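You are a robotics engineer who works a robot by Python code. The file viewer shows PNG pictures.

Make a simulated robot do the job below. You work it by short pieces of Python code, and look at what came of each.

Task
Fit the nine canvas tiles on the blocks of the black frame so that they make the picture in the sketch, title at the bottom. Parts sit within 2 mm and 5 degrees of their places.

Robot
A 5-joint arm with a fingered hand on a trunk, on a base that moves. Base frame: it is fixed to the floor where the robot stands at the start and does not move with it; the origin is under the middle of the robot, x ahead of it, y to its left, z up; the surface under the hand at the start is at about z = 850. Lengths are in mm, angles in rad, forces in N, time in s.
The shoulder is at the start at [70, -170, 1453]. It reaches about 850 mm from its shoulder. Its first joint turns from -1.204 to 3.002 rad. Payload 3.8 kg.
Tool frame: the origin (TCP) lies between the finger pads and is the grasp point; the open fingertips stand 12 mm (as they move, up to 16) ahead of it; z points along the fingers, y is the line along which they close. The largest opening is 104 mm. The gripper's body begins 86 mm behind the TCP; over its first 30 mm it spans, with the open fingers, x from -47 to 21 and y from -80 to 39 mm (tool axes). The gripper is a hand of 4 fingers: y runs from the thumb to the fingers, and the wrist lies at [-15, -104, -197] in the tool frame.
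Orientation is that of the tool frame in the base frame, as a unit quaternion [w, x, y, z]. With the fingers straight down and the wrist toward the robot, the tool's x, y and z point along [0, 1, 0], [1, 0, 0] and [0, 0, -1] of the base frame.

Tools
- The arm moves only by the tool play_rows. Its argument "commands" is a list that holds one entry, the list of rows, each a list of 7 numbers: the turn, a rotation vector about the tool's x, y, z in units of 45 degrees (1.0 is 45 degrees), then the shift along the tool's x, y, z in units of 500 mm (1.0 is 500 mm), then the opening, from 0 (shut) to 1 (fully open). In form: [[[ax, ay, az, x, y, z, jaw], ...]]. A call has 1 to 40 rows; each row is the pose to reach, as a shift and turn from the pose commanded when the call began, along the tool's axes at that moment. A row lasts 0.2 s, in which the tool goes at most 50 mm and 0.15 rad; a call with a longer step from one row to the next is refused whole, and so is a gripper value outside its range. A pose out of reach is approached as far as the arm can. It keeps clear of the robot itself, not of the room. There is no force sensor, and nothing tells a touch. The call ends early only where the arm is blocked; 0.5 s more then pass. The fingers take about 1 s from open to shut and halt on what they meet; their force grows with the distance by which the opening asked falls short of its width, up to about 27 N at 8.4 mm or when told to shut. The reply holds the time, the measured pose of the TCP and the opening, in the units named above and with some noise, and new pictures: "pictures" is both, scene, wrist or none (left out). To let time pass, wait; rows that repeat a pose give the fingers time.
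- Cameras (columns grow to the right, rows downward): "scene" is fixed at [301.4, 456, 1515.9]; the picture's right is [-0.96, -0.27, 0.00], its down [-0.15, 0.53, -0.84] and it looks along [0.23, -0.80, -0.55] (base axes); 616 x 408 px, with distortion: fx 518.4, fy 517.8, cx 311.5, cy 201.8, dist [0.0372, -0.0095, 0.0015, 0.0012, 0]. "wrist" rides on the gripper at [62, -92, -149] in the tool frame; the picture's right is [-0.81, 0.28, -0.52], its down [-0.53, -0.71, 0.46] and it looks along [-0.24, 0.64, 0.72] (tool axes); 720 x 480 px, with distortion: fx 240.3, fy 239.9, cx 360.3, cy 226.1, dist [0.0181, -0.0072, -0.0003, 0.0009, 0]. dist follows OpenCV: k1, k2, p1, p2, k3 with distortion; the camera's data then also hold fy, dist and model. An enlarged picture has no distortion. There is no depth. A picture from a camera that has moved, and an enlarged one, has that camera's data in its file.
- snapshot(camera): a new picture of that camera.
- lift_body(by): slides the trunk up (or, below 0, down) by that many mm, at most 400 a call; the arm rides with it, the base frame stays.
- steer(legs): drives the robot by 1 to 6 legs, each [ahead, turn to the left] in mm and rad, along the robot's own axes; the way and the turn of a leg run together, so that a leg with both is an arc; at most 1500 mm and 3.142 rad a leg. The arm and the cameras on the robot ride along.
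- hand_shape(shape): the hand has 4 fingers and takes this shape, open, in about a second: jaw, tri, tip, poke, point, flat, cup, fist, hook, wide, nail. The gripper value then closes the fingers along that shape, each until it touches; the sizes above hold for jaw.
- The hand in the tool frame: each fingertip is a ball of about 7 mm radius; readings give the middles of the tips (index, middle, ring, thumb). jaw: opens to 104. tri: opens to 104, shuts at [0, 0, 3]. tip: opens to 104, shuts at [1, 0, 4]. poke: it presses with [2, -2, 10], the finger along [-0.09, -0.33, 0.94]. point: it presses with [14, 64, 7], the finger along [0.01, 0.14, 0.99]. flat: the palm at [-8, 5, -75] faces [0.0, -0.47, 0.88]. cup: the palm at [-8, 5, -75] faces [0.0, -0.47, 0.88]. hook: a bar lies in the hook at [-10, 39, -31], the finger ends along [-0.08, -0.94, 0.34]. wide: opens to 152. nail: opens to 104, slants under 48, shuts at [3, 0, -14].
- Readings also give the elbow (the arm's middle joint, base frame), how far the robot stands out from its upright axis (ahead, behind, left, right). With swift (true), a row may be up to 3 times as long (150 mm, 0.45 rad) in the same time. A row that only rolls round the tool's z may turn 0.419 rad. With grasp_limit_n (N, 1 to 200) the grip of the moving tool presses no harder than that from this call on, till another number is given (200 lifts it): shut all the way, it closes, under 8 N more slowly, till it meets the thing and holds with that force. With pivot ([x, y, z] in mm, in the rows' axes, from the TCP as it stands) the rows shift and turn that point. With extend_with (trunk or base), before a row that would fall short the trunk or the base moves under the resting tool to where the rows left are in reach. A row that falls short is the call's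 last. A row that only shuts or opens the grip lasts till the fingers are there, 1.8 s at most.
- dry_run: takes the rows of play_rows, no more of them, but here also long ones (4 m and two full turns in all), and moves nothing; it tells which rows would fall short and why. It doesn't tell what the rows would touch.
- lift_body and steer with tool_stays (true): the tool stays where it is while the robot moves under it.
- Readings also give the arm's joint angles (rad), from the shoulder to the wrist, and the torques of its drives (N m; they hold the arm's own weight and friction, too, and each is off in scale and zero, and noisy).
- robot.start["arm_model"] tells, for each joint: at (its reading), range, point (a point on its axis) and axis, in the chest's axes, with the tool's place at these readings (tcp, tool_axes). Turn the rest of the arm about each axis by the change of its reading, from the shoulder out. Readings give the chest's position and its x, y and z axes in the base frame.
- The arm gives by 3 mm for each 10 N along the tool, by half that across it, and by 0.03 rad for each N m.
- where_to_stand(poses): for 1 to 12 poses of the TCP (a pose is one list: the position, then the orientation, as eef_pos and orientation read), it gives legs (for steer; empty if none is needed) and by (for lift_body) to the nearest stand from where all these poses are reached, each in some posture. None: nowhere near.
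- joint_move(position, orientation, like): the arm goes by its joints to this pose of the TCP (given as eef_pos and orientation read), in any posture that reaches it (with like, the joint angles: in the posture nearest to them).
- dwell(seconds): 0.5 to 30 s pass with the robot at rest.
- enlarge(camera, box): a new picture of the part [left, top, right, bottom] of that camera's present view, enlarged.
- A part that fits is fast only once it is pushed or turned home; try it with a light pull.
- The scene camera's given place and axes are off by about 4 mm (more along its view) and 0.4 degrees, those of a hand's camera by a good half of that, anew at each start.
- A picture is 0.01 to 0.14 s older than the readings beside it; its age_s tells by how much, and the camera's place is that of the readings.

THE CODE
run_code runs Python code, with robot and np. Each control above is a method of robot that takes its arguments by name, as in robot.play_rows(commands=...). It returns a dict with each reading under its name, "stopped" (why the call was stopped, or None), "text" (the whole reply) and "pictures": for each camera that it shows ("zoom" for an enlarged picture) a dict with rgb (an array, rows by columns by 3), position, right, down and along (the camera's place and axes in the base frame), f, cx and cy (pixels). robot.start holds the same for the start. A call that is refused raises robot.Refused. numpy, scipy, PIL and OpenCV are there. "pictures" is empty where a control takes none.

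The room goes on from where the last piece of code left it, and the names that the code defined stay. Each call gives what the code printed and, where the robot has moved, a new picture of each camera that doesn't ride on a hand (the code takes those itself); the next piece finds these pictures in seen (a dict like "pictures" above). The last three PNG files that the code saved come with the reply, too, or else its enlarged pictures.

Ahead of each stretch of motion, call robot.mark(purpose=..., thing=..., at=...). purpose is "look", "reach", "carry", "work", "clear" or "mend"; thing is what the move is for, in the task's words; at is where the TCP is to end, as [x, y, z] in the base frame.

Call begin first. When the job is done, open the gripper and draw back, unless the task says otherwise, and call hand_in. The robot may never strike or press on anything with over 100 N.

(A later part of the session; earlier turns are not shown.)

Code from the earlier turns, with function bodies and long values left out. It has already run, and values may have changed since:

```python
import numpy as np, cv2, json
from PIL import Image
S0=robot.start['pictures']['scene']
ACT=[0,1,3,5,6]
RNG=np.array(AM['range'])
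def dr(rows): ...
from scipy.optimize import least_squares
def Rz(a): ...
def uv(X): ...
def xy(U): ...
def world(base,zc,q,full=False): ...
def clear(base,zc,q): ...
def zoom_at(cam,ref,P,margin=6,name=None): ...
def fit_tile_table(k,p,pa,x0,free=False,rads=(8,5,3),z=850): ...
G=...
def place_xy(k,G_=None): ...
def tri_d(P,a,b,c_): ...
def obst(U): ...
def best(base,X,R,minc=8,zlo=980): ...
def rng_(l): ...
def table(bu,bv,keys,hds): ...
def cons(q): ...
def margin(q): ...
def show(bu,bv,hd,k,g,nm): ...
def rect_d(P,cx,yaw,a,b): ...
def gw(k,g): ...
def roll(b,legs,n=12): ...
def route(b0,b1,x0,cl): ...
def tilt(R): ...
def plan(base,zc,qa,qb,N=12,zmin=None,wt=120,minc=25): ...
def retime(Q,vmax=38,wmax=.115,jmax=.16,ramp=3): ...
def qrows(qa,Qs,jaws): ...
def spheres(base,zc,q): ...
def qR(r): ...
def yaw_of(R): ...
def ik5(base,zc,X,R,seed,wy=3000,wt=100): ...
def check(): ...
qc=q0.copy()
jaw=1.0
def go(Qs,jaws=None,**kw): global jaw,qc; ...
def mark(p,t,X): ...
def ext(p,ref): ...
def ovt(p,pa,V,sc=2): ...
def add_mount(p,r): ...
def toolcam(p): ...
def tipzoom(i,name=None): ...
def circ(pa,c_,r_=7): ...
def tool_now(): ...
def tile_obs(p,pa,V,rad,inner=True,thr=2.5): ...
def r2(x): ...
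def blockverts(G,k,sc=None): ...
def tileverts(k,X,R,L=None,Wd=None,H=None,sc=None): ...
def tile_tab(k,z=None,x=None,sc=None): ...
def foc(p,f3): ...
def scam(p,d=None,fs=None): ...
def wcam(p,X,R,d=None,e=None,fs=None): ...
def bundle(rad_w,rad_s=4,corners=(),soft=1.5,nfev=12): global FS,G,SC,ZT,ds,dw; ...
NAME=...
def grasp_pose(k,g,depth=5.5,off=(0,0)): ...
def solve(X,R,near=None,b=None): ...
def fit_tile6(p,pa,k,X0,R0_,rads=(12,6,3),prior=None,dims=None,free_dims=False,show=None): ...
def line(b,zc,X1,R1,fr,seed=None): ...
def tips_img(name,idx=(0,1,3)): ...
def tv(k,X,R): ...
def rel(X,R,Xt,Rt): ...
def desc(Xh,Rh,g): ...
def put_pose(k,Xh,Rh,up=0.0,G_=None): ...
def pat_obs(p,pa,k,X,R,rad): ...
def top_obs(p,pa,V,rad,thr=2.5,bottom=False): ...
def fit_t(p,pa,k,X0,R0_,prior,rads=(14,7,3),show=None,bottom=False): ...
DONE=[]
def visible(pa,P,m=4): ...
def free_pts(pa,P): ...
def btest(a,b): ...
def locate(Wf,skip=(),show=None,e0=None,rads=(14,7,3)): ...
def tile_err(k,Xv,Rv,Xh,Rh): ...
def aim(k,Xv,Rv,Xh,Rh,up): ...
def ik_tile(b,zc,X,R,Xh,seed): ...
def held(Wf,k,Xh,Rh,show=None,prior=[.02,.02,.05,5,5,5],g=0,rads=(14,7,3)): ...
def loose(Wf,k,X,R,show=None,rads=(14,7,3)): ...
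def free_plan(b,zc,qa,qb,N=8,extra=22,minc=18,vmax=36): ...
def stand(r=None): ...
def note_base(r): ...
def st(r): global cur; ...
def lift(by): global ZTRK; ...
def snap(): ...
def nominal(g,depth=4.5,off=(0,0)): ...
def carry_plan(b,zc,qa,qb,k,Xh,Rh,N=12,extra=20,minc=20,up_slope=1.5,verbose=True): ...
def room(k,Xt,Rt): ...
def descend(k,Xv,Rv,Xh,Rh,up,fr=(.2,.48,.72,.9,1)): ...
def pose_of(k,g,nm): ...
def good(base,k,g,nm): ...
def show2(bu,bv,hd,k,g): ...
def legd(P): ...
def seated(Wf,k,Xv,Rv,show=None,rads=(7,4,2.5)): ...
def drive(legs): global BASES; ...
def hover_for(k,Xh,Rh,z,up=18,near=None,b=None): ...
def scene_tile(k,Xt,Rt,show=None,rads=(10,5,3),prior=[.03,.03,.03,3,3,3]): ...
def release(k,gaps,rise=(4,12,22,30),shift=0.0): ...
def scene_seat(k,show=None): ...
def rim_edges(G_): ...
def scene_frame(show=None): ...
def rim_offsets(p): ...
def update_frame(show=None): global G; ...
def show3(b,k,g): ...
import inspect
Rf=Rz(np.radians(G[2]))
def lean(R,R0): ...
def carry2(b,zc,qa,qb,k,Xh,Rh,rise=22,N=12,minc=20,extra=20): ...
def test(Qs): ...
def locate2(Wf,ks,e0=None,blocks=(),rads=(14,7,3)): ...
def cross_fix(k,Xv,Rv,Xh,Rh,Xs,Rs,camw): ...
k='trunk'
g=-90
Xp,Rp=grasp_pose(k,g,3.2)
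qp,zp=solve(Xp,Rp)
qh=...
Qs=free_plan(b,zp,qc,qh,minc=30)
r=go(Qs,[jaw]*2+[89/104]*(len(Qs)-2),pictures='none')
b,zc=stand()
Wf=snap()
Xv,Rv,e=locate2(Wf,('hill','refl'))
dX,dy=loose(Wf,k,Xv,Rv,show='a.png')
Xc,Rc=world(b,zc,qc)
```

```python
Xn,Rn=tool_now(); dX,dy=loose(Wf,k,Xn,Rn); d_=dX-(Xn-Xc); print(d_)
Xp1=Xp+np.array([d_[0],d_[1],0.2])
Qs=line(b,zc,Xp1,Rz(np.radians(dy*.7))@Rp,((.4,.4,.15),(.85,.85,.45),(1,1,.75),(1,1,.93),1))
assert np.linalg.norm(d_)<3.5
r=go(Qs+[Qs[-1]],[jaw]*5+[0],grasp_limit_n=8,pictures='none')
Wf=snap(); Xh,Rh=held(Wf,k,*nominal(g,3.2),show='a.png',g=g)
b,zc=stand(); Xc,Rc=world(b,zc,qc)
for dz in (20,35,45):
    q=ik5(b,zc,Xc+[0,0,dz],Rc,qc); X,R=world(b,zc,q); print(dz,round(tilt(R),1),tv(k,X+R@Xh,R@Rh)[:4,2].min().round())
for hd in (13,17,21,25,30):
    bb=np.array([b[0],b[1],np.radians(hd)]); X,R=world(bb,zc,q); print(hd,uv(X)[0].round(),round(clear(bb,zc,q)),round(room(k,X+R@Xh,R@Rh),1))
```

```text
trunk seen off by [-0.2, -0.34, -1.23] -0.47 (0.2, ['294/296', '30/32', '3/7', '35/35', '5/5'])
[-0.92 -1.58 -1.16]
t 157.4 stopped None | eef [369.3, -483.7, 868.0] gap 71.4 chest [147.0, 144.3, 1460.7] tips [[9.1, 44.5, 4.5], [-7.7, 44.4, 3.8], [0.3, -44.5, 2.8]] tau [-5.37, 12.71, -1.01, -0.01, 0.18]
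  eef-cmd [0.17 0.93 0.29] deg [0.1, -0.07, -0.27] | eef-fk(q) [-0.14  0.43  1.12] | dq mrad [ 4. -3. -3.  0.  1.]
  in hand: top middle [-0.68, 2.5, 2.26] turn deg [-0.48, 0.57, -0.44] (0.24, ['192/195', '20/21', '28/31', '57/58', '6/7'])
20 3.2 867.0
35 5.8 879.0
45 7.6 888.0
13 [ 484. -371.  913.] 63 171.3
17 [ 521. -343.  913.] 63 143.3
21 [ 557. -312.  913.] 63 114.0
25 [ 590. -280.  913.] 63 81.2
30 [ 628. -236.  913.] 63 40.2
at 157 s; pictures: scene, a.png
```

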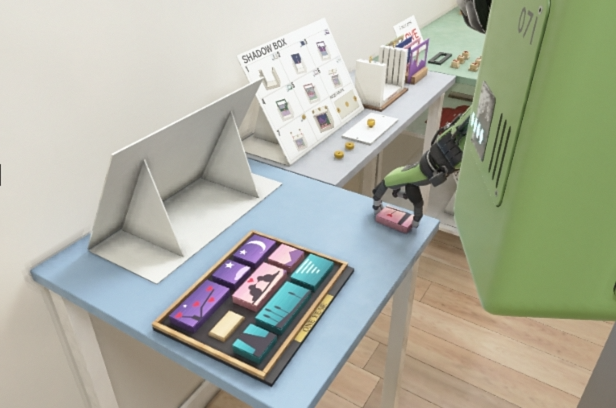

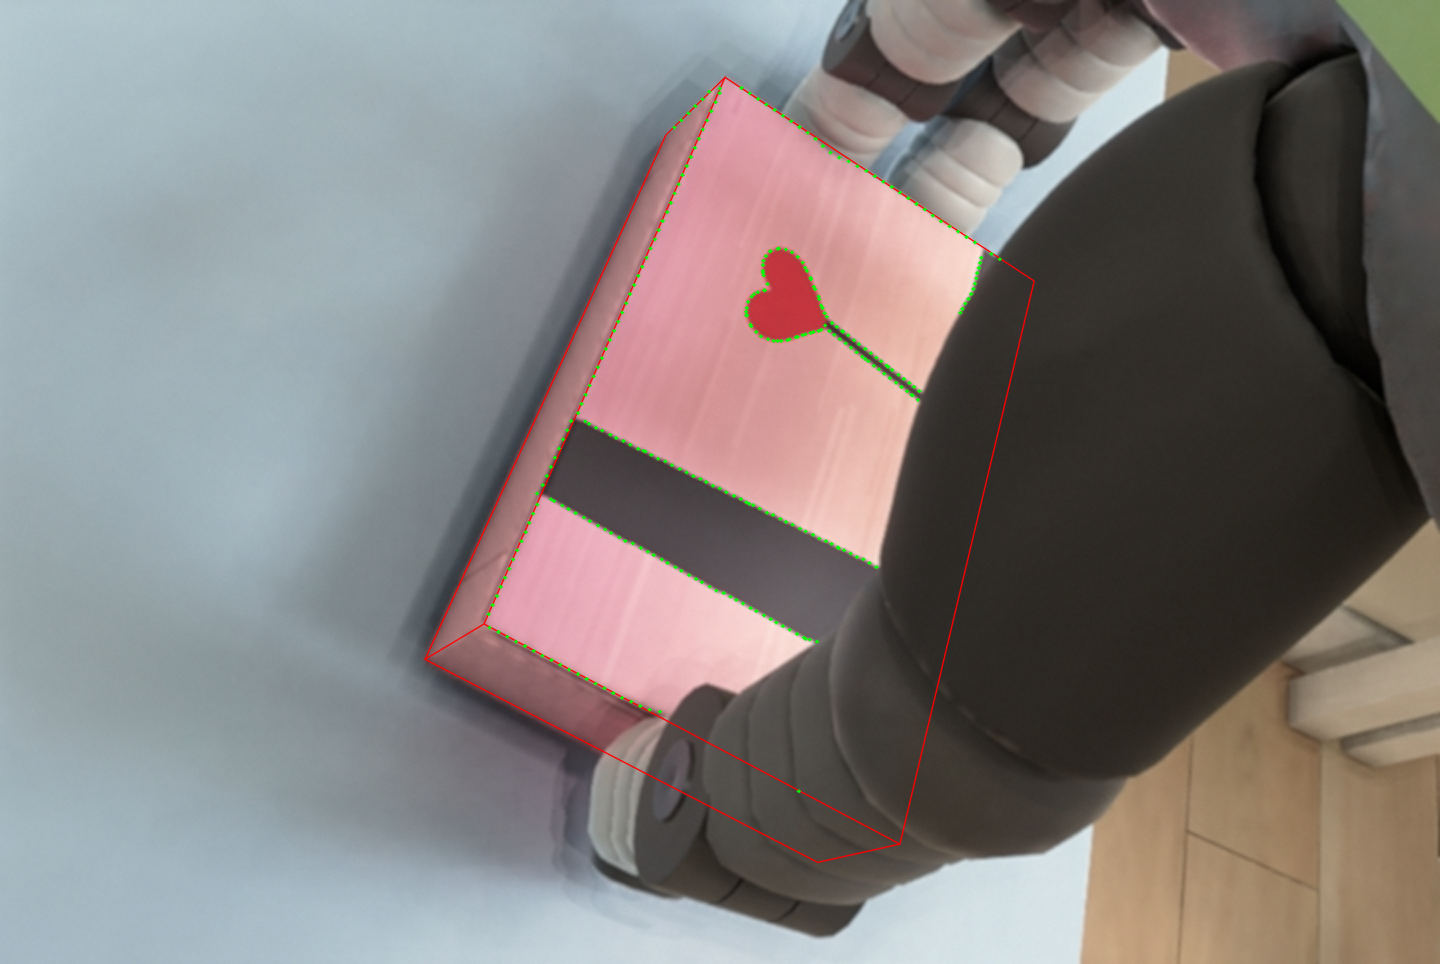

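```python
mark('carry',NAME[k],put_pose(k,Xh,Rh)[0])
Qs=line(b,zc,Xc+[0,0,36],Rc,(.15,.45,.8,1))
r=go(Qs,pictures='none')
r=drive([[0,np.radians(30.2)-b[2]]])
ZTRK=1460.0
b,zc=stand()
Wf=snap(); Xh,Rh=held(Wf,k,Xh,Rh,g=g,rads=(7,4,3))
show3(b,k,g)
qh,zh=hover_for(k,Xh,Rh,zc,up=22,near=np.array([-.13,.48,0,1.52,0,-1.82,2.28]))
Qs=carry_plan(b,zc,qc,qh,k,Xh,Rh); test(list(Qs))
```

```text
t 158.7 stopped None | eef [370.4, -484.4, 903.9] gap 71.4 chest [147.0, 144.3, 1460.6] tips [[9.1, 44.5, 4.5], [-7.7, 44.4, 3.8], [0.3, -44.5, 2.8]] tau [-5.0, 10.31, -1.85, 0.05, 0.16]
  eef-cmd [1.29 0.28 0.23] deg [0.12, -0.09, -0.21] | eef-fk(q) [ 0.48 -0.11  0.79] | dq mrad [ 5. -3. -3.  2.  1.]
t 160.2 stopped None | eef [547.2, -388.9, 903.7] gap 71.4 chest [147.7, 144.7, 1458.9] tips [[9.1, 44.5, 4.5], [-7.7, 44.4, 3.8], [0.3, -44.5, 2.8]] tau [-4.11, 10.46, -2.03, 0.11, 0.1]
  base [149.6, 143.3, 0.529] 30.34 [104.59 178.36]
  eef-cmd [0.19 1.48 0.03] deg [0.15, -0.02, -0.13] | eef-fk(q) [0.18 1.1  0.12] | dq mrad [ 1. -1. -1.  2.  5.]
  in hand: top middle [-0.54, 2.09, 2.01] turn deg [-0.36, 1.76, -0.39] (0.31, ['191/194', '20/25', '30/33', '44/59', '7/7'])
trunk  -90 hd 30.3 | [2.65, 2.42, 0.21, -1.01, -1.81] z1445 m0.15 [2.8, 2.2, 0.5, 51.8] | [-0.13, 0.48, 1.5, -1.8, 2.28] z1459 m0.20 [0.9, 0.6, 0.3, 140.3] 
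  put: level at chest 1476.6; at chest 1460.0 tilt on seat 0.9, in hover 2.1; margins 0.18 0.11 [-0.12, 0.49, 1.55, -1.9, 2.27]
  [ 640. -230.  908.] tilt 5 yaw -3 low 885 clr 60 room 34.2
  [ 660. -221.  914.] tilt 5 yaw -4 low 892 clr 66 room 32.8
  [ 682. -204.  918.] tilt 4 yaw -7 low 897 clr 71 room 30.3
  [ 697. -186.  919.] tilt 5 yaw -11 low 898 clr 73 room 27.6
  [ 707. -168.  919.] tilt 5 yaw -16 low 898 clr 74 room 22.3
  [ 714. -149.  919.] tilt 6 yaw -22 low 897 clr 76 room 21.2
  [ 717. -131.  919.] tilt 7 yaw -28 low 897 clr 79 room 20.8
  [ 717. -113.  920.] tilt 7 yaw -34 low 897 clr 81 room 20.9
  [715. -96. 920.] tilt 8 yaw -40 low 897 clr 82 room 21.3
  [711. -80. 921.] tilt 8 yaw -47 low 897 clr 84 room 21.0
  [706. -63. 922.] tilt 9 yaw -53 low 897 clr 85 room 21.5
  [699. -47. 923.] tilt 9 yaw -59 low 898 clr 86 room 21.6
  [691. -31. 924.] tilt 9 yaw -66 low 898 clr 86 room 22.4
  [682. -15. 924.] tilt 8 yaw -72 low 899 clr 86 room 23.9
  [671.   2. 924.] tilt 7 yaw -79 low 900 clr 85 room 24.4
  [659.  19. 923.] tilt 6 yaw -85 low 899 clr 83 room 25.3
  [644.  36. 919.] tilt 5 yaw -91 low 896 clr 78 room 23.3
  [627.  53. 912.] tilt 3 yaw -97 low 890 clr 69 room 17.3
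  [613.  64. 904.] tilt 2 yaw -101 low 884 clr 62 room 12.4
  [605.  70. 900.] tilt 2 yaw -103 low 880 clr 57 room 12.4
every row is in reach fingertips at the last pose, as now bent (base frame): [[603.0, -135.0, 897.0], [586.0, -131.0, 898.0], [582.0, -78.0, 966.0], [614.0, -48.0, 896.0]]
at 160 s; pictures: scene, 629_zoom.png
```

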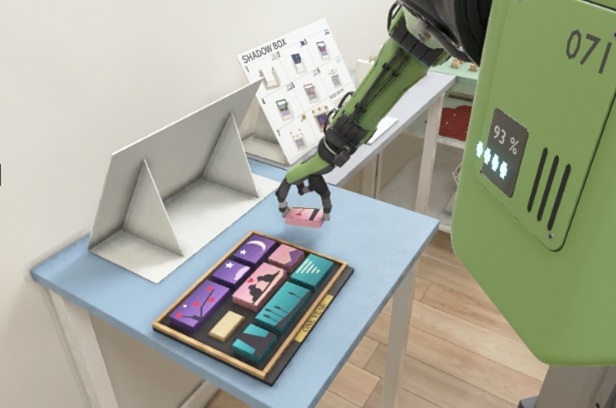

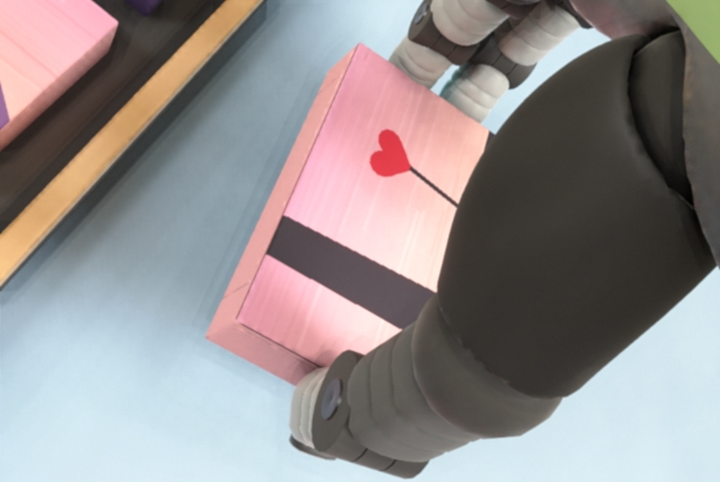

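```python
r=go(Qs,pictures='none')
Wf=snap(); Xh,Rh=held(Wf,k,Xh,Rh,g=g,rads=(7,4,3),show='a.png')
Image.fromarray(Wf['rgb']).resize((1440,960),Image.LANCZOS).save('b.png')
Xv,Rv,e=locate2(Wf,('branch','cloud','moon'))
tile_err(k,Xv,Rv,Xh,Rh)
Xs,Rs=scene_tile(k,Xv+Rv@Xh,Rv@Rh,show='c.png')
Xh2=cross_fix(k,Xv,Rv,Xh,Rh,Xs,Rs,wcam(Wf,Xv,Rv)['position'])
Xc,Rc=world(b,zc,qc); print('vision-cmd',Rf.T@(Xv-Xc),lean(Rv,Rc))
for kk in ('branch','cloud','birds'): seated(Wf,kk,Xv,Rv)
```

```text
t 164.7 stopped None | eef [604.4, -89.1, 900.8] gap 71.9 chest [147.4, 145.3, 1459.5] tips [[8.1, 43.8, 4.1], [-7.7, 44.4, 3.8], [0.3, -44.5, 2.8]] tau [3.94, 8.08, 4.03, -0.42, 0.1]
  eef-cmd [2.31 2.29 1.01] deg [0.2, -0.15, -0.22] | eef-fk(q) [0.52 0.76 0.15] | dq mrad [ 4. -1.  1. -1.  0.]
  in hand: top middle [-0.58, 2.45, 2.9] turn deg [-0.91, -0.76, -0.06] (0.24, ['189/192', '20/29', '2/3', '15/21', '59/59', '1/3', '6/6'])
  tiles fit: e mrad,mm [-0.71, -0.38, 1.03, 0.99, -0.45, -0.19] {'branch': (412, 0.96), 'cloud': (257, 0.77), 'moon': (268, 0.63)}
  trunk off its place (up,left,height) mm [1.69, 1.79, 21.86] turn deg [-2.33, 1.58, -0.43]
  scene:  trunk off its place (up,left,height) mm [3.32, 1.46, 21.89] turn deg [-1.62, 2.32, -0.75]
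    (0.25, ['304/304', '15/23', '0/46', '11/17', '33/34', '3/3', '1/8'])
  along the sights [-2.01 -2.47] miss 0.34
  true in hand [0.07 1.58 1.21]
  trunk off its place (up,left,height) mm [2.37, 2.7, 23.52] turn deg [-2.33, 1.58, -0.43]
vision-cmd [2.41 2.27 0.75] [ 0.2 -0.2 -0.1]
  branch off its place (up,left,height) mm [-0.03, 0.28, 0.6] turn deg [0.62, -0.43, 0.13]
    (0.28, ['561/561', '0/40', '16/55', '31/33', '69/69', '4/4', '2/4'])
  cloud off its place (up,left,height) mm [0.3, 0.08, -0.14] turn deg [0.03, -0.19, 0.47]
    (0.33, ['175/175', '55/55', '32/32', '49/49', '29/29', '11/11', '10/10'])
  birds off its place (up,left,height) mm [0.39, 0.03, -0.09] turn deg [-0.01, 0.35, -0.01]
    (0.3, ['221/239', '3/10', '7/12', '27/27', '49/50', '1/4', '2/3'])
at 165 s; pictures: scene, a.png, b.png, c.png
```

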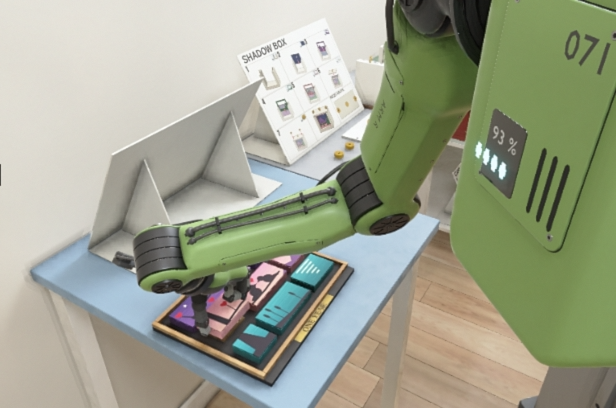

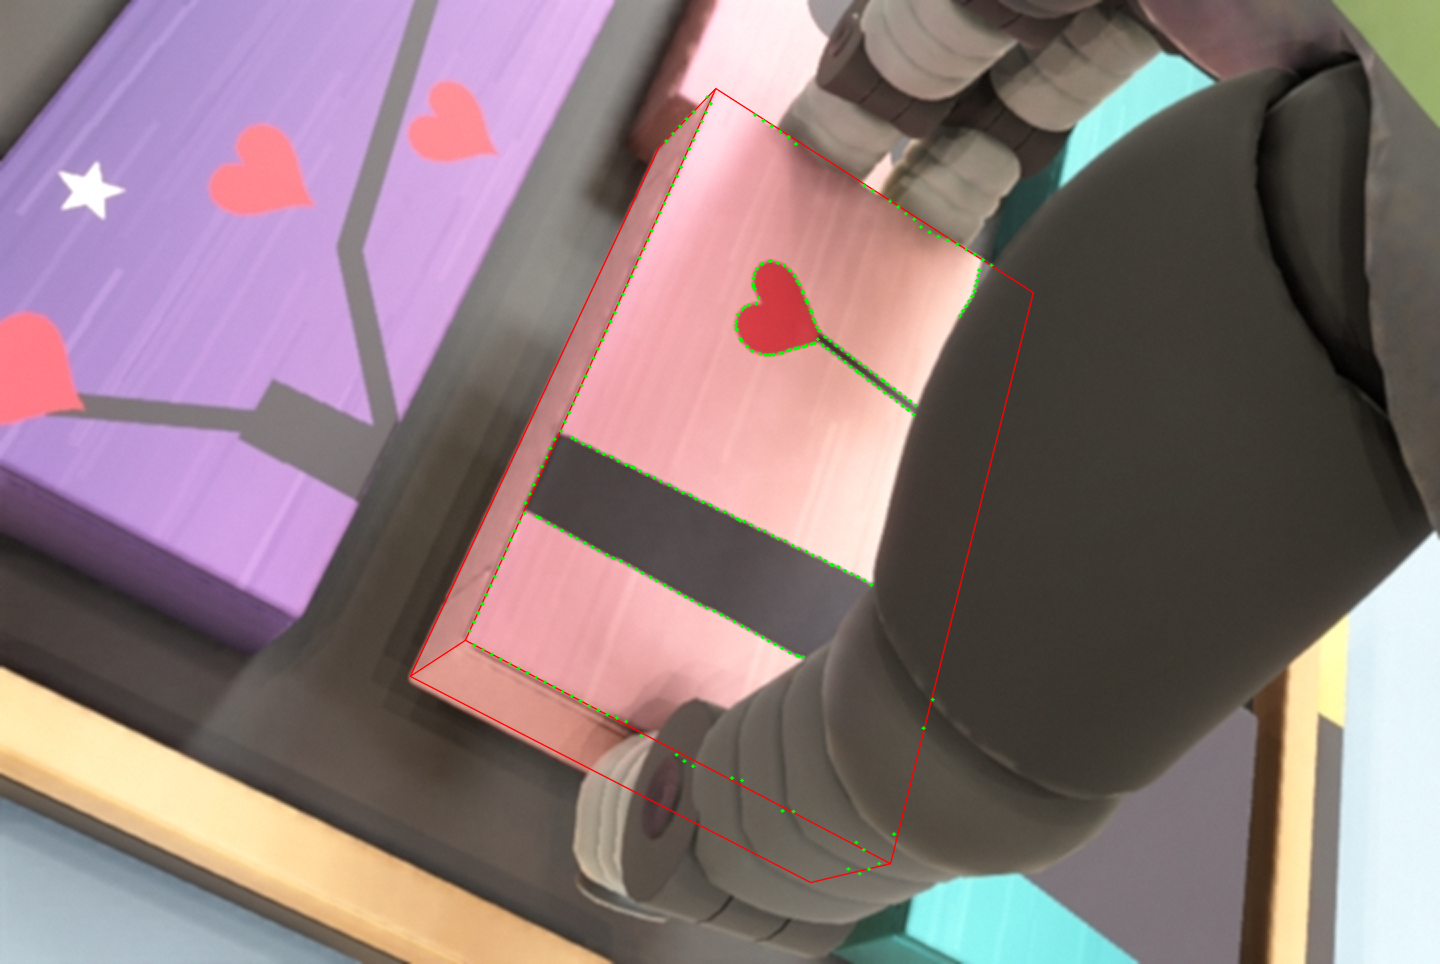

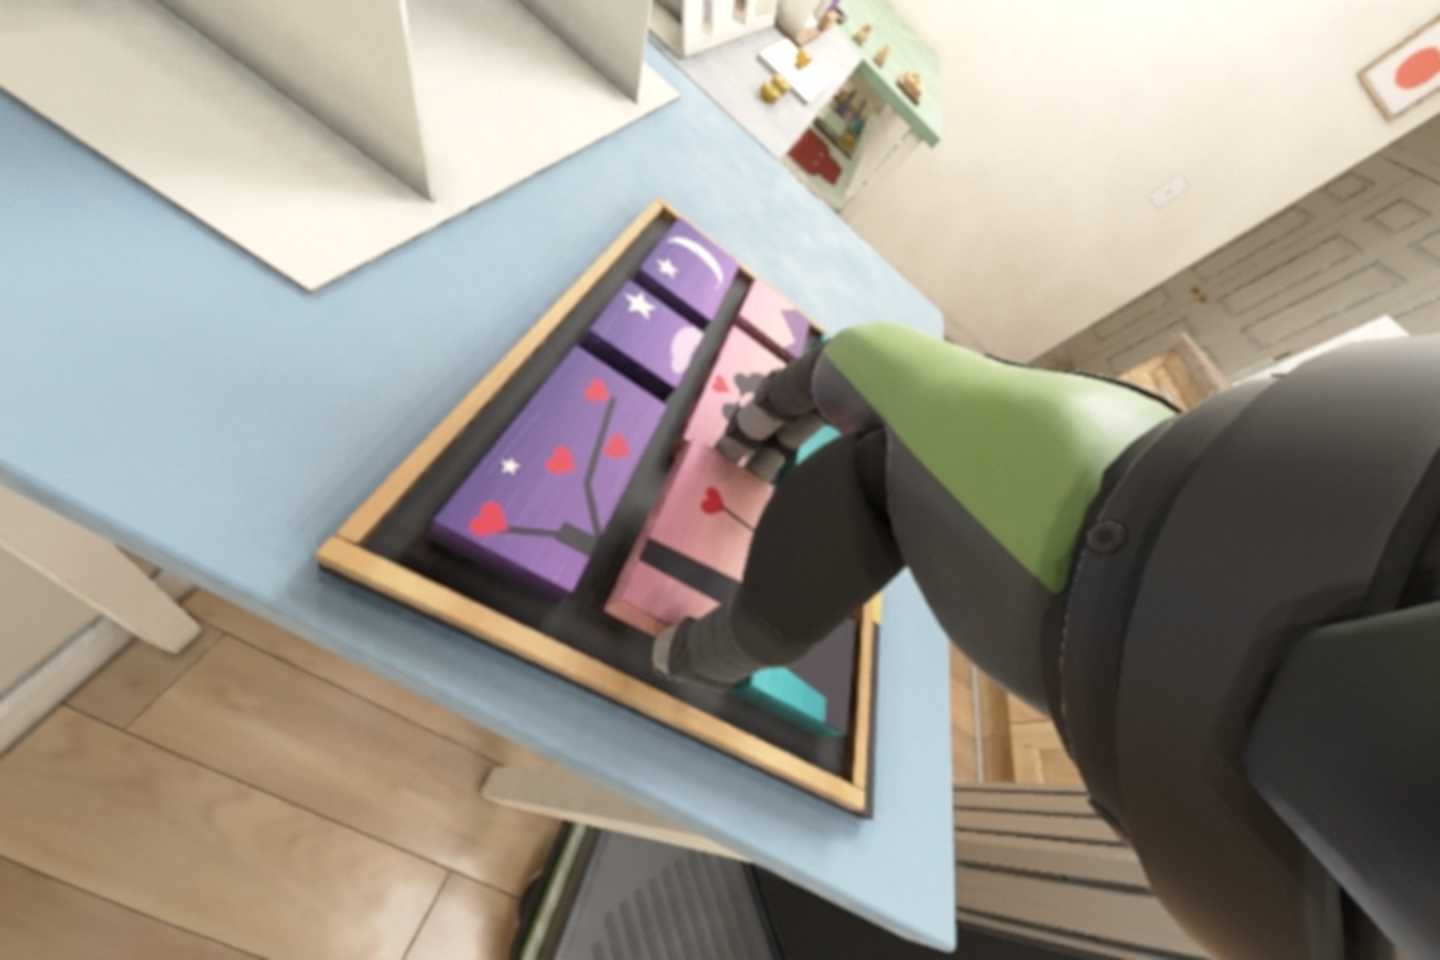

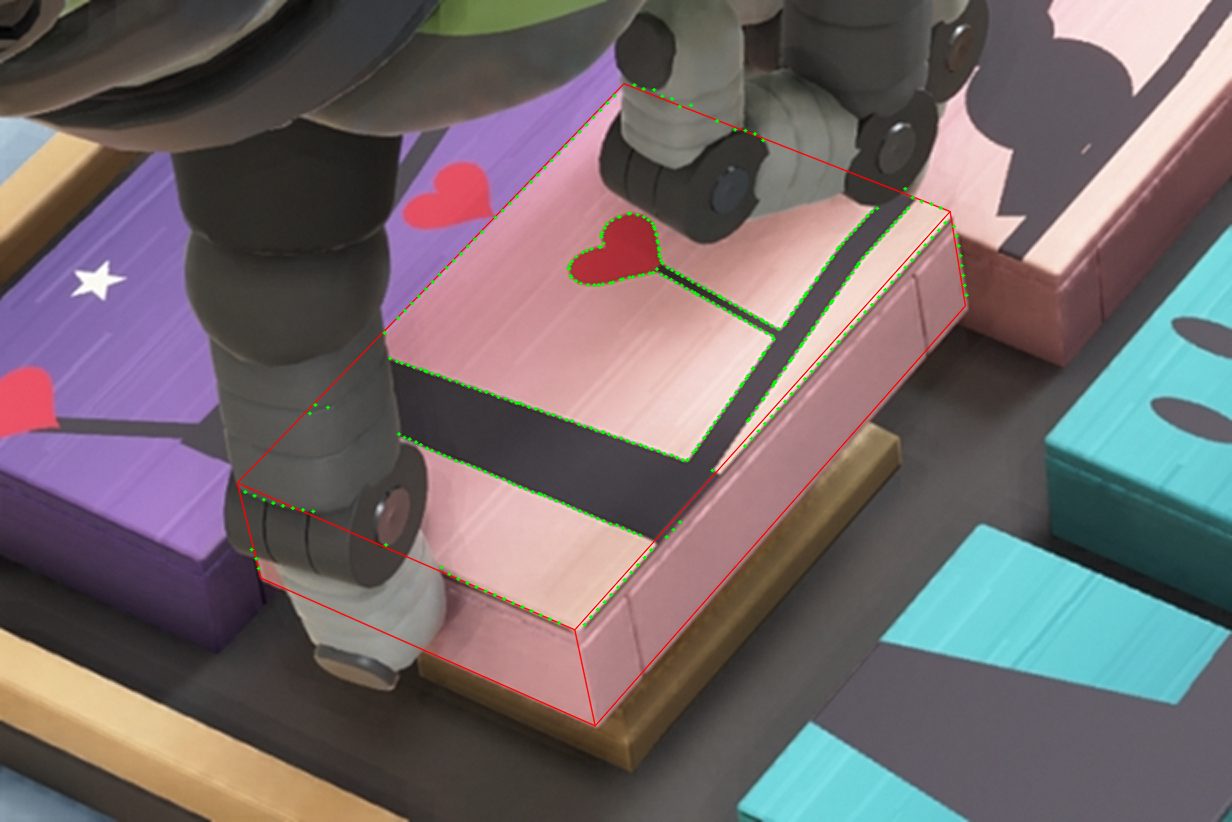

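```python
r=descend(k,Xv+Rf@np.array([-0.2,-0.4,0]),Rv,Xh2,Rh,up=6.8,fr=(.22,.55,.85,1))
Wf=snap(); Xh,Rh=held(Wf,k,Xh,Rh,g=g,rads=(7,4,3))
Xv,Rv,e=locate2(Wf,('branch','cloud','moon'),e0=e)
tile_err(k,Xv,Rv,Xh,Rh)
Xs,Rs=scene_tile(k,Xv+Rv@Xh2,Rv@Rh,show='c.png')
Xh2=cross_fix(k,Xv,Rv,Xh,Rh,Xs,Rs,wcam(Wf,Xv,Rv)['position'])
for tp in (cur['fingertips'][0],cur['fingertips'][1]): print('tip rel. to the left top edge of birds',Rf.T@(Xv+Rv@np.array(tp)-place_xy('birds'))-[0,50.9,16.3])
```

```text
tile tilt on the way down [1.4, 1.1, 0.8, 0.7]
t 165.8 stopped None | eef [601.7, -92.2, 883.4] gap 72.2 chest [147.5, 145.2, 1459.5] tips [[8.1, 43.8, 4.1], [-7.7, 44.4, 3.8], [-0.4, -42.6, 3.1]] tau [3.81, 8.03, 4.22, -0.46, 0.15]
  eef-cmd [2.95 1.3  0.27] deg [-0.13, -0.02, -0.18] | eef-fk(q) [ 1.21  0.7  -0.88] | dq mrad [ 6.  0. -2. -5.  0.]
  in hand: top middle [-1.15, 2.6, 2.92] turn deg [-0.79, -0.47, -0.87] (0.2, ['191/195', '23/29', '17/25', '58/58', '2/4', '7/7'])
  tiles fit: e mrad,mm [1.15, -0.59, 0.52, 0.73, -0.03, 0.5] {'branch': (414, 0.97), 'cloud': (264, 0.8), 'moon': (251, 0.75)}
  trunk off its place (up,left,height) mm [-0.83, -1.13, 5.53] turn deg [-0.69, -0.47, 0.72]
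  scene:  trunk off its place (up,left,height) mm [0.6, -0.93, 6.24] turn deg [0.08, 0.11, 0.4]
    (0.23, ['294/298', '19/22', '0/42', '10/15', '36/38', '3/5', '3/8'])
  along the sights [-2.35 -1.87] miss 0.27
  true in hand [-0.38  1.51  0.97]
  trunk off its place (up,left,height) mm [-0.09, -0.05, 7.49] turn deg [-0.69, -0.47, 0.72]
tip rel. to the left top edge of birds [8.19 9.4  4.42]
tip rel. to the left top edge of birds [-7.61  8.84  4.46]
at 166 s; pictures: scene, c.png
```

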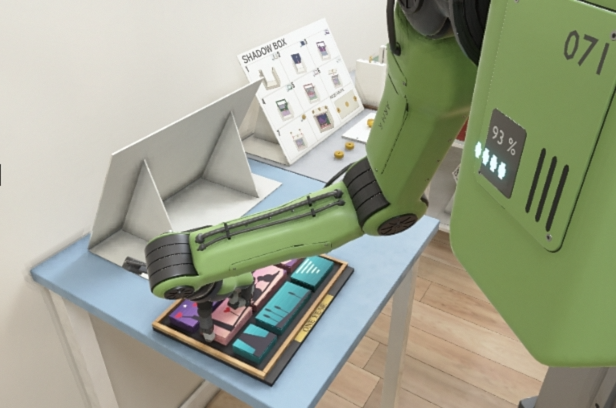

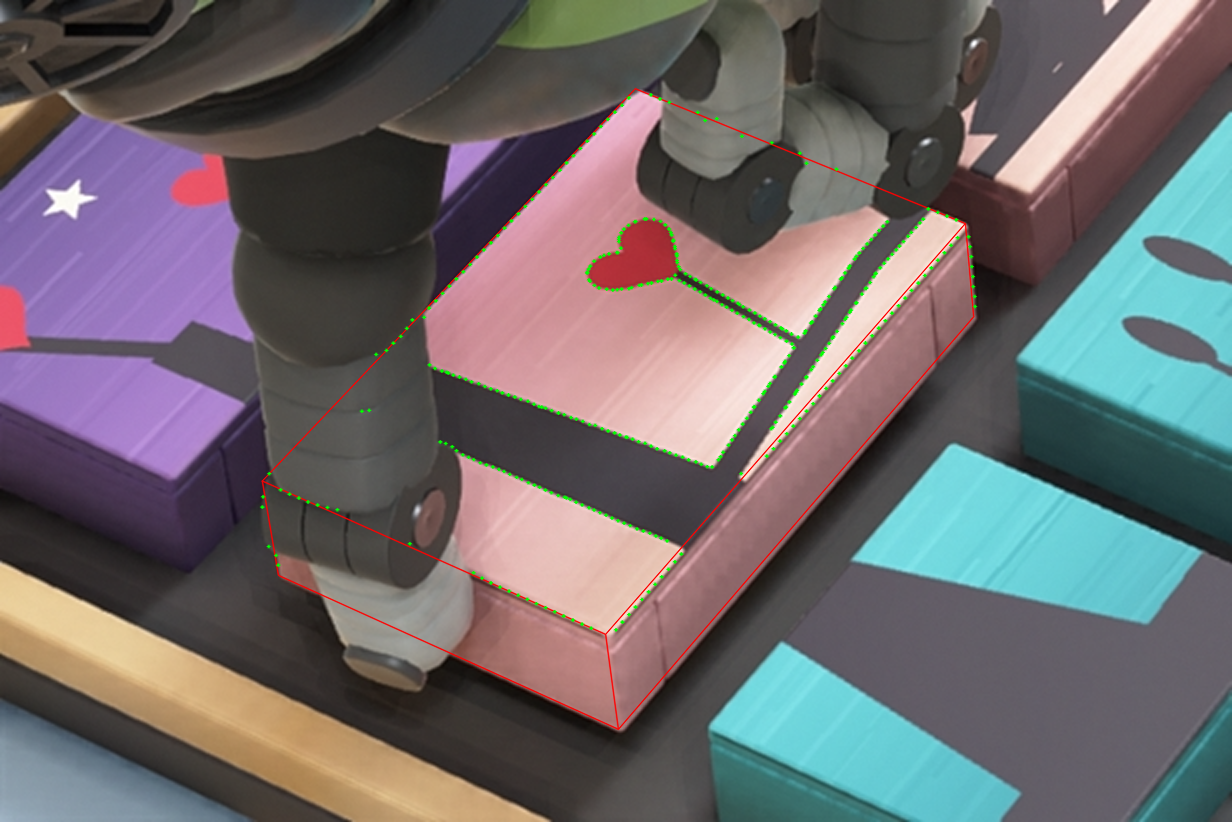

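```python
b,zc=stand(); Xc,Rc=world(b,zc,qc)
mark('clear',NAME[k],Xc+[0,0,25])
r=go([qc,qc],[78.6/104]*2,pictures='none')
scene_seat(k,show='c.png'); scene_seat('birds'); update_frame()
Wf=snap(); Xv,Rv,e=locate2(Wf,('branch','cloud','moon'),e0=e); seated(Wf,k,Xv,Rv,show='a.png'); seated(Wf,'birds',Xv,Rv)
```

```text
t 167.1 stopped None | eef [601.8, -92.2, 883.3] gap 78.3 chest [147.4, 145.3, 1459.5] tips [[8.1, 46.3, 4.0], [-7.7, 47.0, 3.9], [-1.1, -46.8, 3.1]] tau [3.37, 8.56, 4.15, -0.47, 0.14]
  eef-cmd [3.09 1.25 0.17] deg [-0.13, -0.02, -0.18] | eef-fk(q) [ 1.66  0.21 -0.71] | dq mrad [ 6. -1. -2. -5.  0.]
  scene:  trunk off its place (up,left,height) mm [1.07, -0.2, -0.92] turn deg [-0.06, 0.31, -0.19]
    (0.22, ['298/298', '17/19', '0/43', '18/20', '32/33', '4/4', '6/8'])
  scene:  birds off its place (up,left,height) mm [0.28, 0.32, 0.41] turn deg [0.06, -0.01, 0.16]
    (0.15, ['373/381', '9/14', '55/57', '20/20', '12/14', '7/7'])
  frame moved since the start by (up,left) mm [0.26, 0.44] deg 0.04 469
  tiles fit: e mrad,mm [1.19, -0.57, 0.21, 0.87, -0.4, 0.48] {'branch': (416, 0.97), 'cloud': (260, 0.79), 'moon': (258, 0.7)}
  trunk off its place (up,left,height) mm [0.03, -0.42, -1.49] turn deg [-0.7, -0.18, 0.06]
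    (0.2, ['222/224', '27/30', '34/34', '57/57', '6/6'])
  birds off its place (up,left,height) mm [0.15, -1.32, -0.96] turn deg [-0.23, 0.14, 0.05]
    (0.23, ['233/252', '23/31', '11/15', '30/32', '7/8', '1/5'])
at 167 s; pictures: scene, c.png, a.png
```

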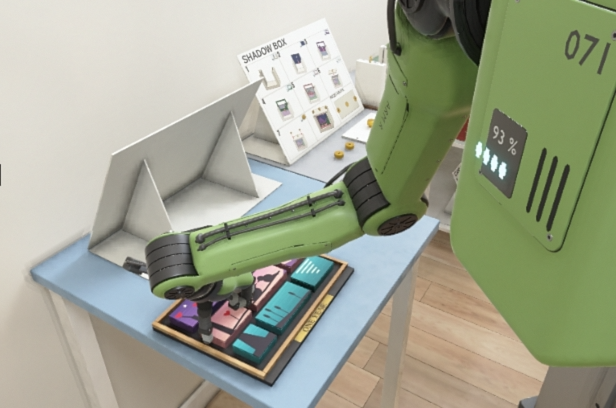

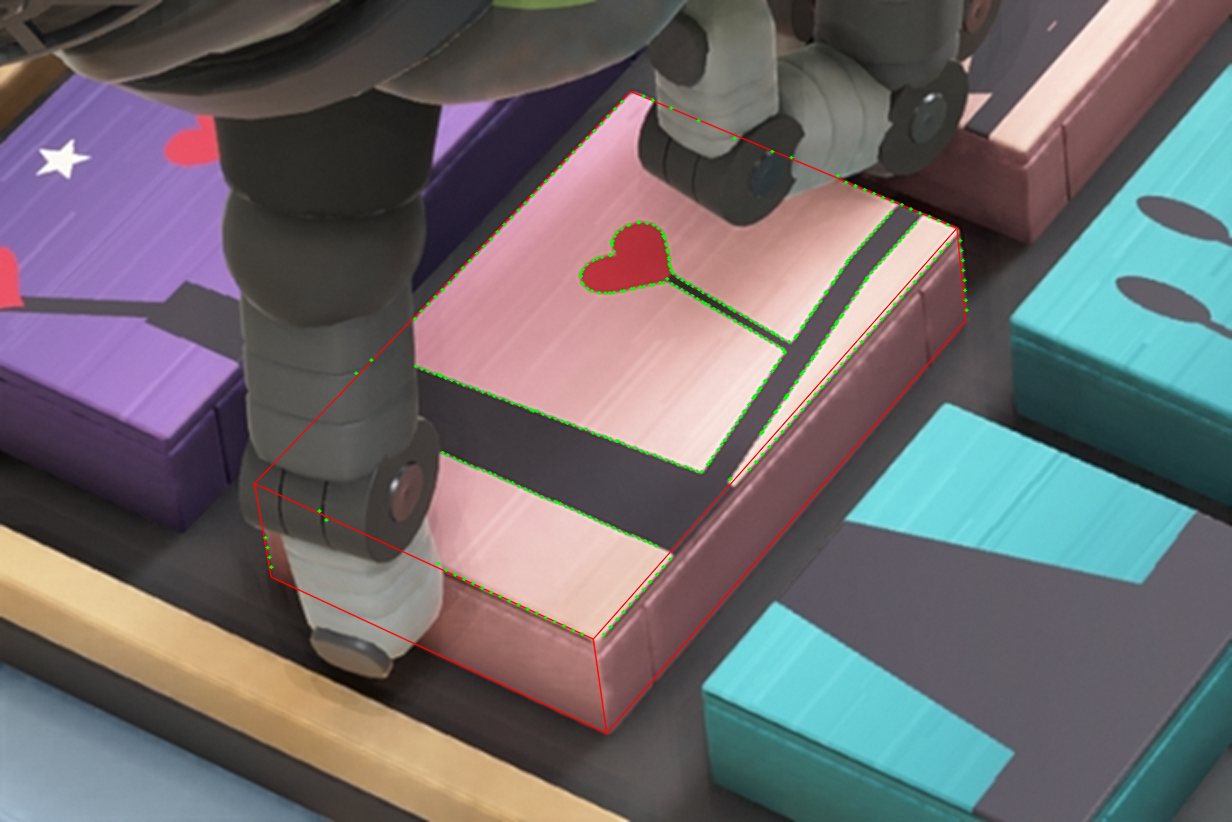

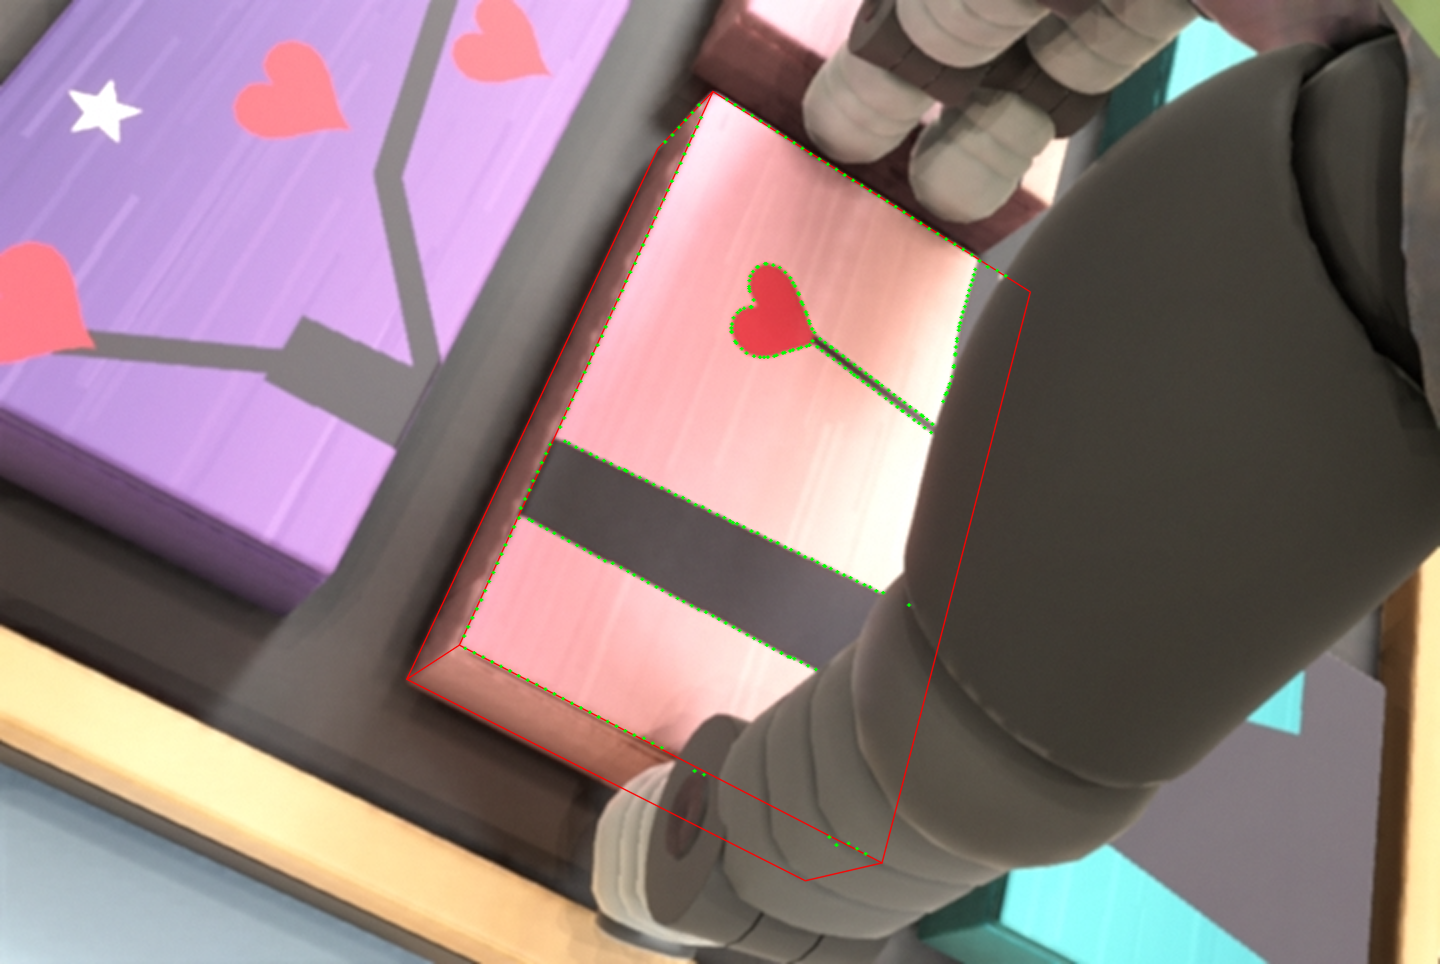

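```python
DONE.append(k)
b,zc=stand(); Xc,Rc=world(b,zc,qc)
camp=scam(S0)['position']; TOPS=np.vstack([tv(kk,place_xy(kk),Rf) for kk in DONE])
def hidden(q):
    P,rr=spheres(b,zc,q); D=TOPS-camp; L_=np.linalg.norm(D,axis=1); D=D/L_[:,None]
    t=np.clip((P-camp)@D.T,0,L_); d=np.linalg.norm(P[:,None]-camp-t[...,None]*D,axis=2)-rr[:,None]
    return d.min()
qup=[]; q=qc
for dz in (3,10,20): q=ik5(b,zc,Xc+Rf@np.array([0,1.0,dz]),Rc,q); qup.append(q)
print([round(margin(q),2) for q in qup])
def resq(x,Xt):
    q=np.zeros(7); q[ACT]=x; X,R=world(b,zc,q)
    return np.r_[(X-Xt),(x-qc[ACT])*40,np.maximum(RNG[ACT,0]+.2-x,0)*800,np.maximum(x-RNG[ACT,1]+.2,0)*800]
for U in ((560,0,1000),(560,-60,1000),(540,-100,1000),(520,-140,990),(600,-40,1020),(600,-100,1000),(560,-180,980)):
    x=least_squares(resq,qc[ACT],args=(xy(U)[0],)).x; q=np.zeros(7); q[ACT]=x; X,R=world(b,zc,q)
    print(U,x.round(2),uv(X)[0].round(),'tilt',round(tilt(R)),'yaw',round(np.degrees(yaw_of(R))),'clr',round(clear(b,zc,q)),'view',round(hidden(q)))
```

```text
[np.float64(0.18), np.float64(0.16), np.float64(0.12)]
(560, 0, 1000) [-0.67  0.82  2.15 -1.81  2.26] [564.   1. 992.] tilt 8 yaw -74 clr 154 view -15
(560, -60, 1000) [-0.76  0.89  2.07 -1.81  2.25] [565. -59. 990.] tilt 15 yaw -73 clr 156 view -5
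(540, -100, 1000) [-0.85  0.92  2.05 -1.81  2.23] [ 545. -100.  989.] tilt 20 yaw -71 clr 156 view -13
(520, -140, 990) [-0.89  0.9   1.97 -1.81  2.23] [ 524. -141.  979.] tilt 25 yaw -74 clr 146 view -6
(600, -40, 1020) [-0.69  0.95  2.07 -1.81  2.25] [ 605.  -39. 1010.] tilt 16 yaw -71 clr 178 view -2
(600, -100, 1000) [-0.69  0.93  1.9  -1.81  2.24] [ 605. -100.  991.] tilt 22 yaw -77 clr 161 view -7
(560, -180, 980) [-0.75  0.89  1.73 -1.81  2.24] [ 564. -181.  972.] tilt 31 yaw -83 clr 141 view -2
at 167 s; pictures: none, as the robot has not moved
```

```python
x=least_squares(resq,qc[ACT],args=(xy((580,-80,1020))[0],)).x; qe=np.zeros(7); qe[ACT]=x
Qp=plan(b,zc,qup[-1],qe,N=8,wt=20,zmin=lambda X,R,t:min(903+np.linalg.norm((X-Xc)[:2])*1.0,960))
Qs=qup+list(retime(Qp,vmax=36,ramp=2))
for q in Qs:
    X,R=world(b,zc,q); print(uv(X)[0].round(0),round(tilt(R),1),round(np.degrees(yaw_of(R))),round(clear(b,zc,q)),round(margin(q),2))
print(hidden(qe))
jw=[jaw]*5+[1.0]*(len(Qs)-5)
ok=dr(qrows(qc,Qs,jw))['text'].startswith('every row'); print(ok)
if ok and min(clear(b,zc,q) for q in Qs[3:])>45:
    mark('clear',NAME[k],world(b,zc,qe)[0])
    r=go(Qs,jw,pictures='none')
    Wf=snap(); Image.fromarray(Wf['rgb']).resize((1440,960),Image.LANCZOS).save('b.png')
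    update_frame()
    RES={kk:scene_seat(kk) for kk in DONE}
    FR=np.array([[u_,v_,z_] for u_ in (-135,115) for v_ in (-152,152) for z_ in (-9,17)])@Rf.T+[G[0],G[1],G[3]]
    pz=zoom_at('scene',scam(S0),FR,4,'a.png')
```

```text
[602.  68. 886.] 0.9 -103 42 0.18
[602.  68. 893.] 1.1 -103 50 0.16
[602.  68. 903.] 1.6 -103 60 0.12
[604.  56. 914.] 3.1 -101 72 0.12
[607.  33. 937.] 6.1 -96 97 0.11
[608.  10. 959.] 9.0 -91 121 0.11
[605. -13. 974.] 11.6 -86 139 0.13
[600. -34. 986.] 14.0 -81 153 0.15
[594. -53. 996.] 16.5 -76 164 0.17
[ 588.  -71. 1005.] 19.1 -71 173 0.19
[ 586.  -79. 1009.] 20.4 -69 177 0.2
7.1414305669953535
True
t 169.7 stopped None | eef [544.8, -228.0, 1009.0] gap 103.2 chest [147.5, 145.2, 1459.4] tips [[8.9, 58.4, 3.4], [-7.6, 59.4, 3.9], [-0.7, -58.7, 2.4]] tau [-0.97, 8.65, 2.48, -0.79, 0.15]
  eef-cmd [0.57 2.03 0.27] deg [0.23, -0.46, -0.28] | eef-fk(q) [-0.64  1.47 -0.36] | dq mrad [ 1.  2.  1. -0.  8.]
  frame moved since the start by (up,left) mm [0.26, 0.44] deg 0.042 533
  scene:  hill off its place (up,left,height) mm [-0.63, 0.97, 0.6] turn deg [0.22, -0.4, -0.59]
    (0.3, ['93/93', '33/46', '0/37', '35/35', '31/32', '9/9', '11/11'])
  scene:  birds off its place (up,left,height) mm [0.43, 0.13, 0.2] turn deg [0.0, -0.05, 0.1]
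    (0.13, ['503/503', '32/32', '53/57', '30/30', '58/58', '7/7', '7/7'])
  scene:  cloud off its place (up,left,height) mm [0.76, -0.28, -0.51] turn deg [-0.12, -0.14, 0.36]
    (0.53, ['175/175', '44/44', '6/41', '42/42', '41/41', '9/9', '11/11'])
  scene:  branch off its place (up,left,height) mm [0.28, -0.4, -0.22] turn deg [0.3, -0.37, 0.36]
    (0.12, ['561/561', '0/10', '57/63', '29/29', '62/62', '1/7', '5/7'])
  scene:  refl off its place (up,left,height) mm [0.51, 0.37, 0.19] turn deg [0.25, -0.15, -0.3]
    (0.19, ['350/350', '39/39', '0/34', '38/38', '0/38', '0/9'])
  scene:  reeds off its place (up,left,height) mm [-0.48, 0.28, 1.05] turn deg [0.29, -0.25, -0.14]
    (0.25, ['467/467', '9/33', '49/54', '31/31', '57/57', '3/6', '7/7'])
  scene:  root off its place (up,left,height) mm [-0.26, 0.25, -0.13] turn deg [-0.21, 0.13, -0.13]
    (0.21, ['120/120', '33/43', '42/42', '42/42', '41/41', '9/9', '9/9'])
  scene:  moon off its place (up,left,height) mm [-0.68, -0.17, 0.48] turn deg [0.04, -0.23, 0.5]
    (0.38, ['291/292', '39/39', '50/50', '23/37', '50/50', '1/8', '4/9'])
  scene:  trunk off its place (up,left,height) mm [1.69, -0.98, -1.95] turn deg [-0.22, 0.25, -0.17]
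    (0.23, ['321/321', '36/36', '0/42', '34/34', '53/53', '8/8', '3/8'])
at 170 s; pictures: scene, b.png, a.png
```

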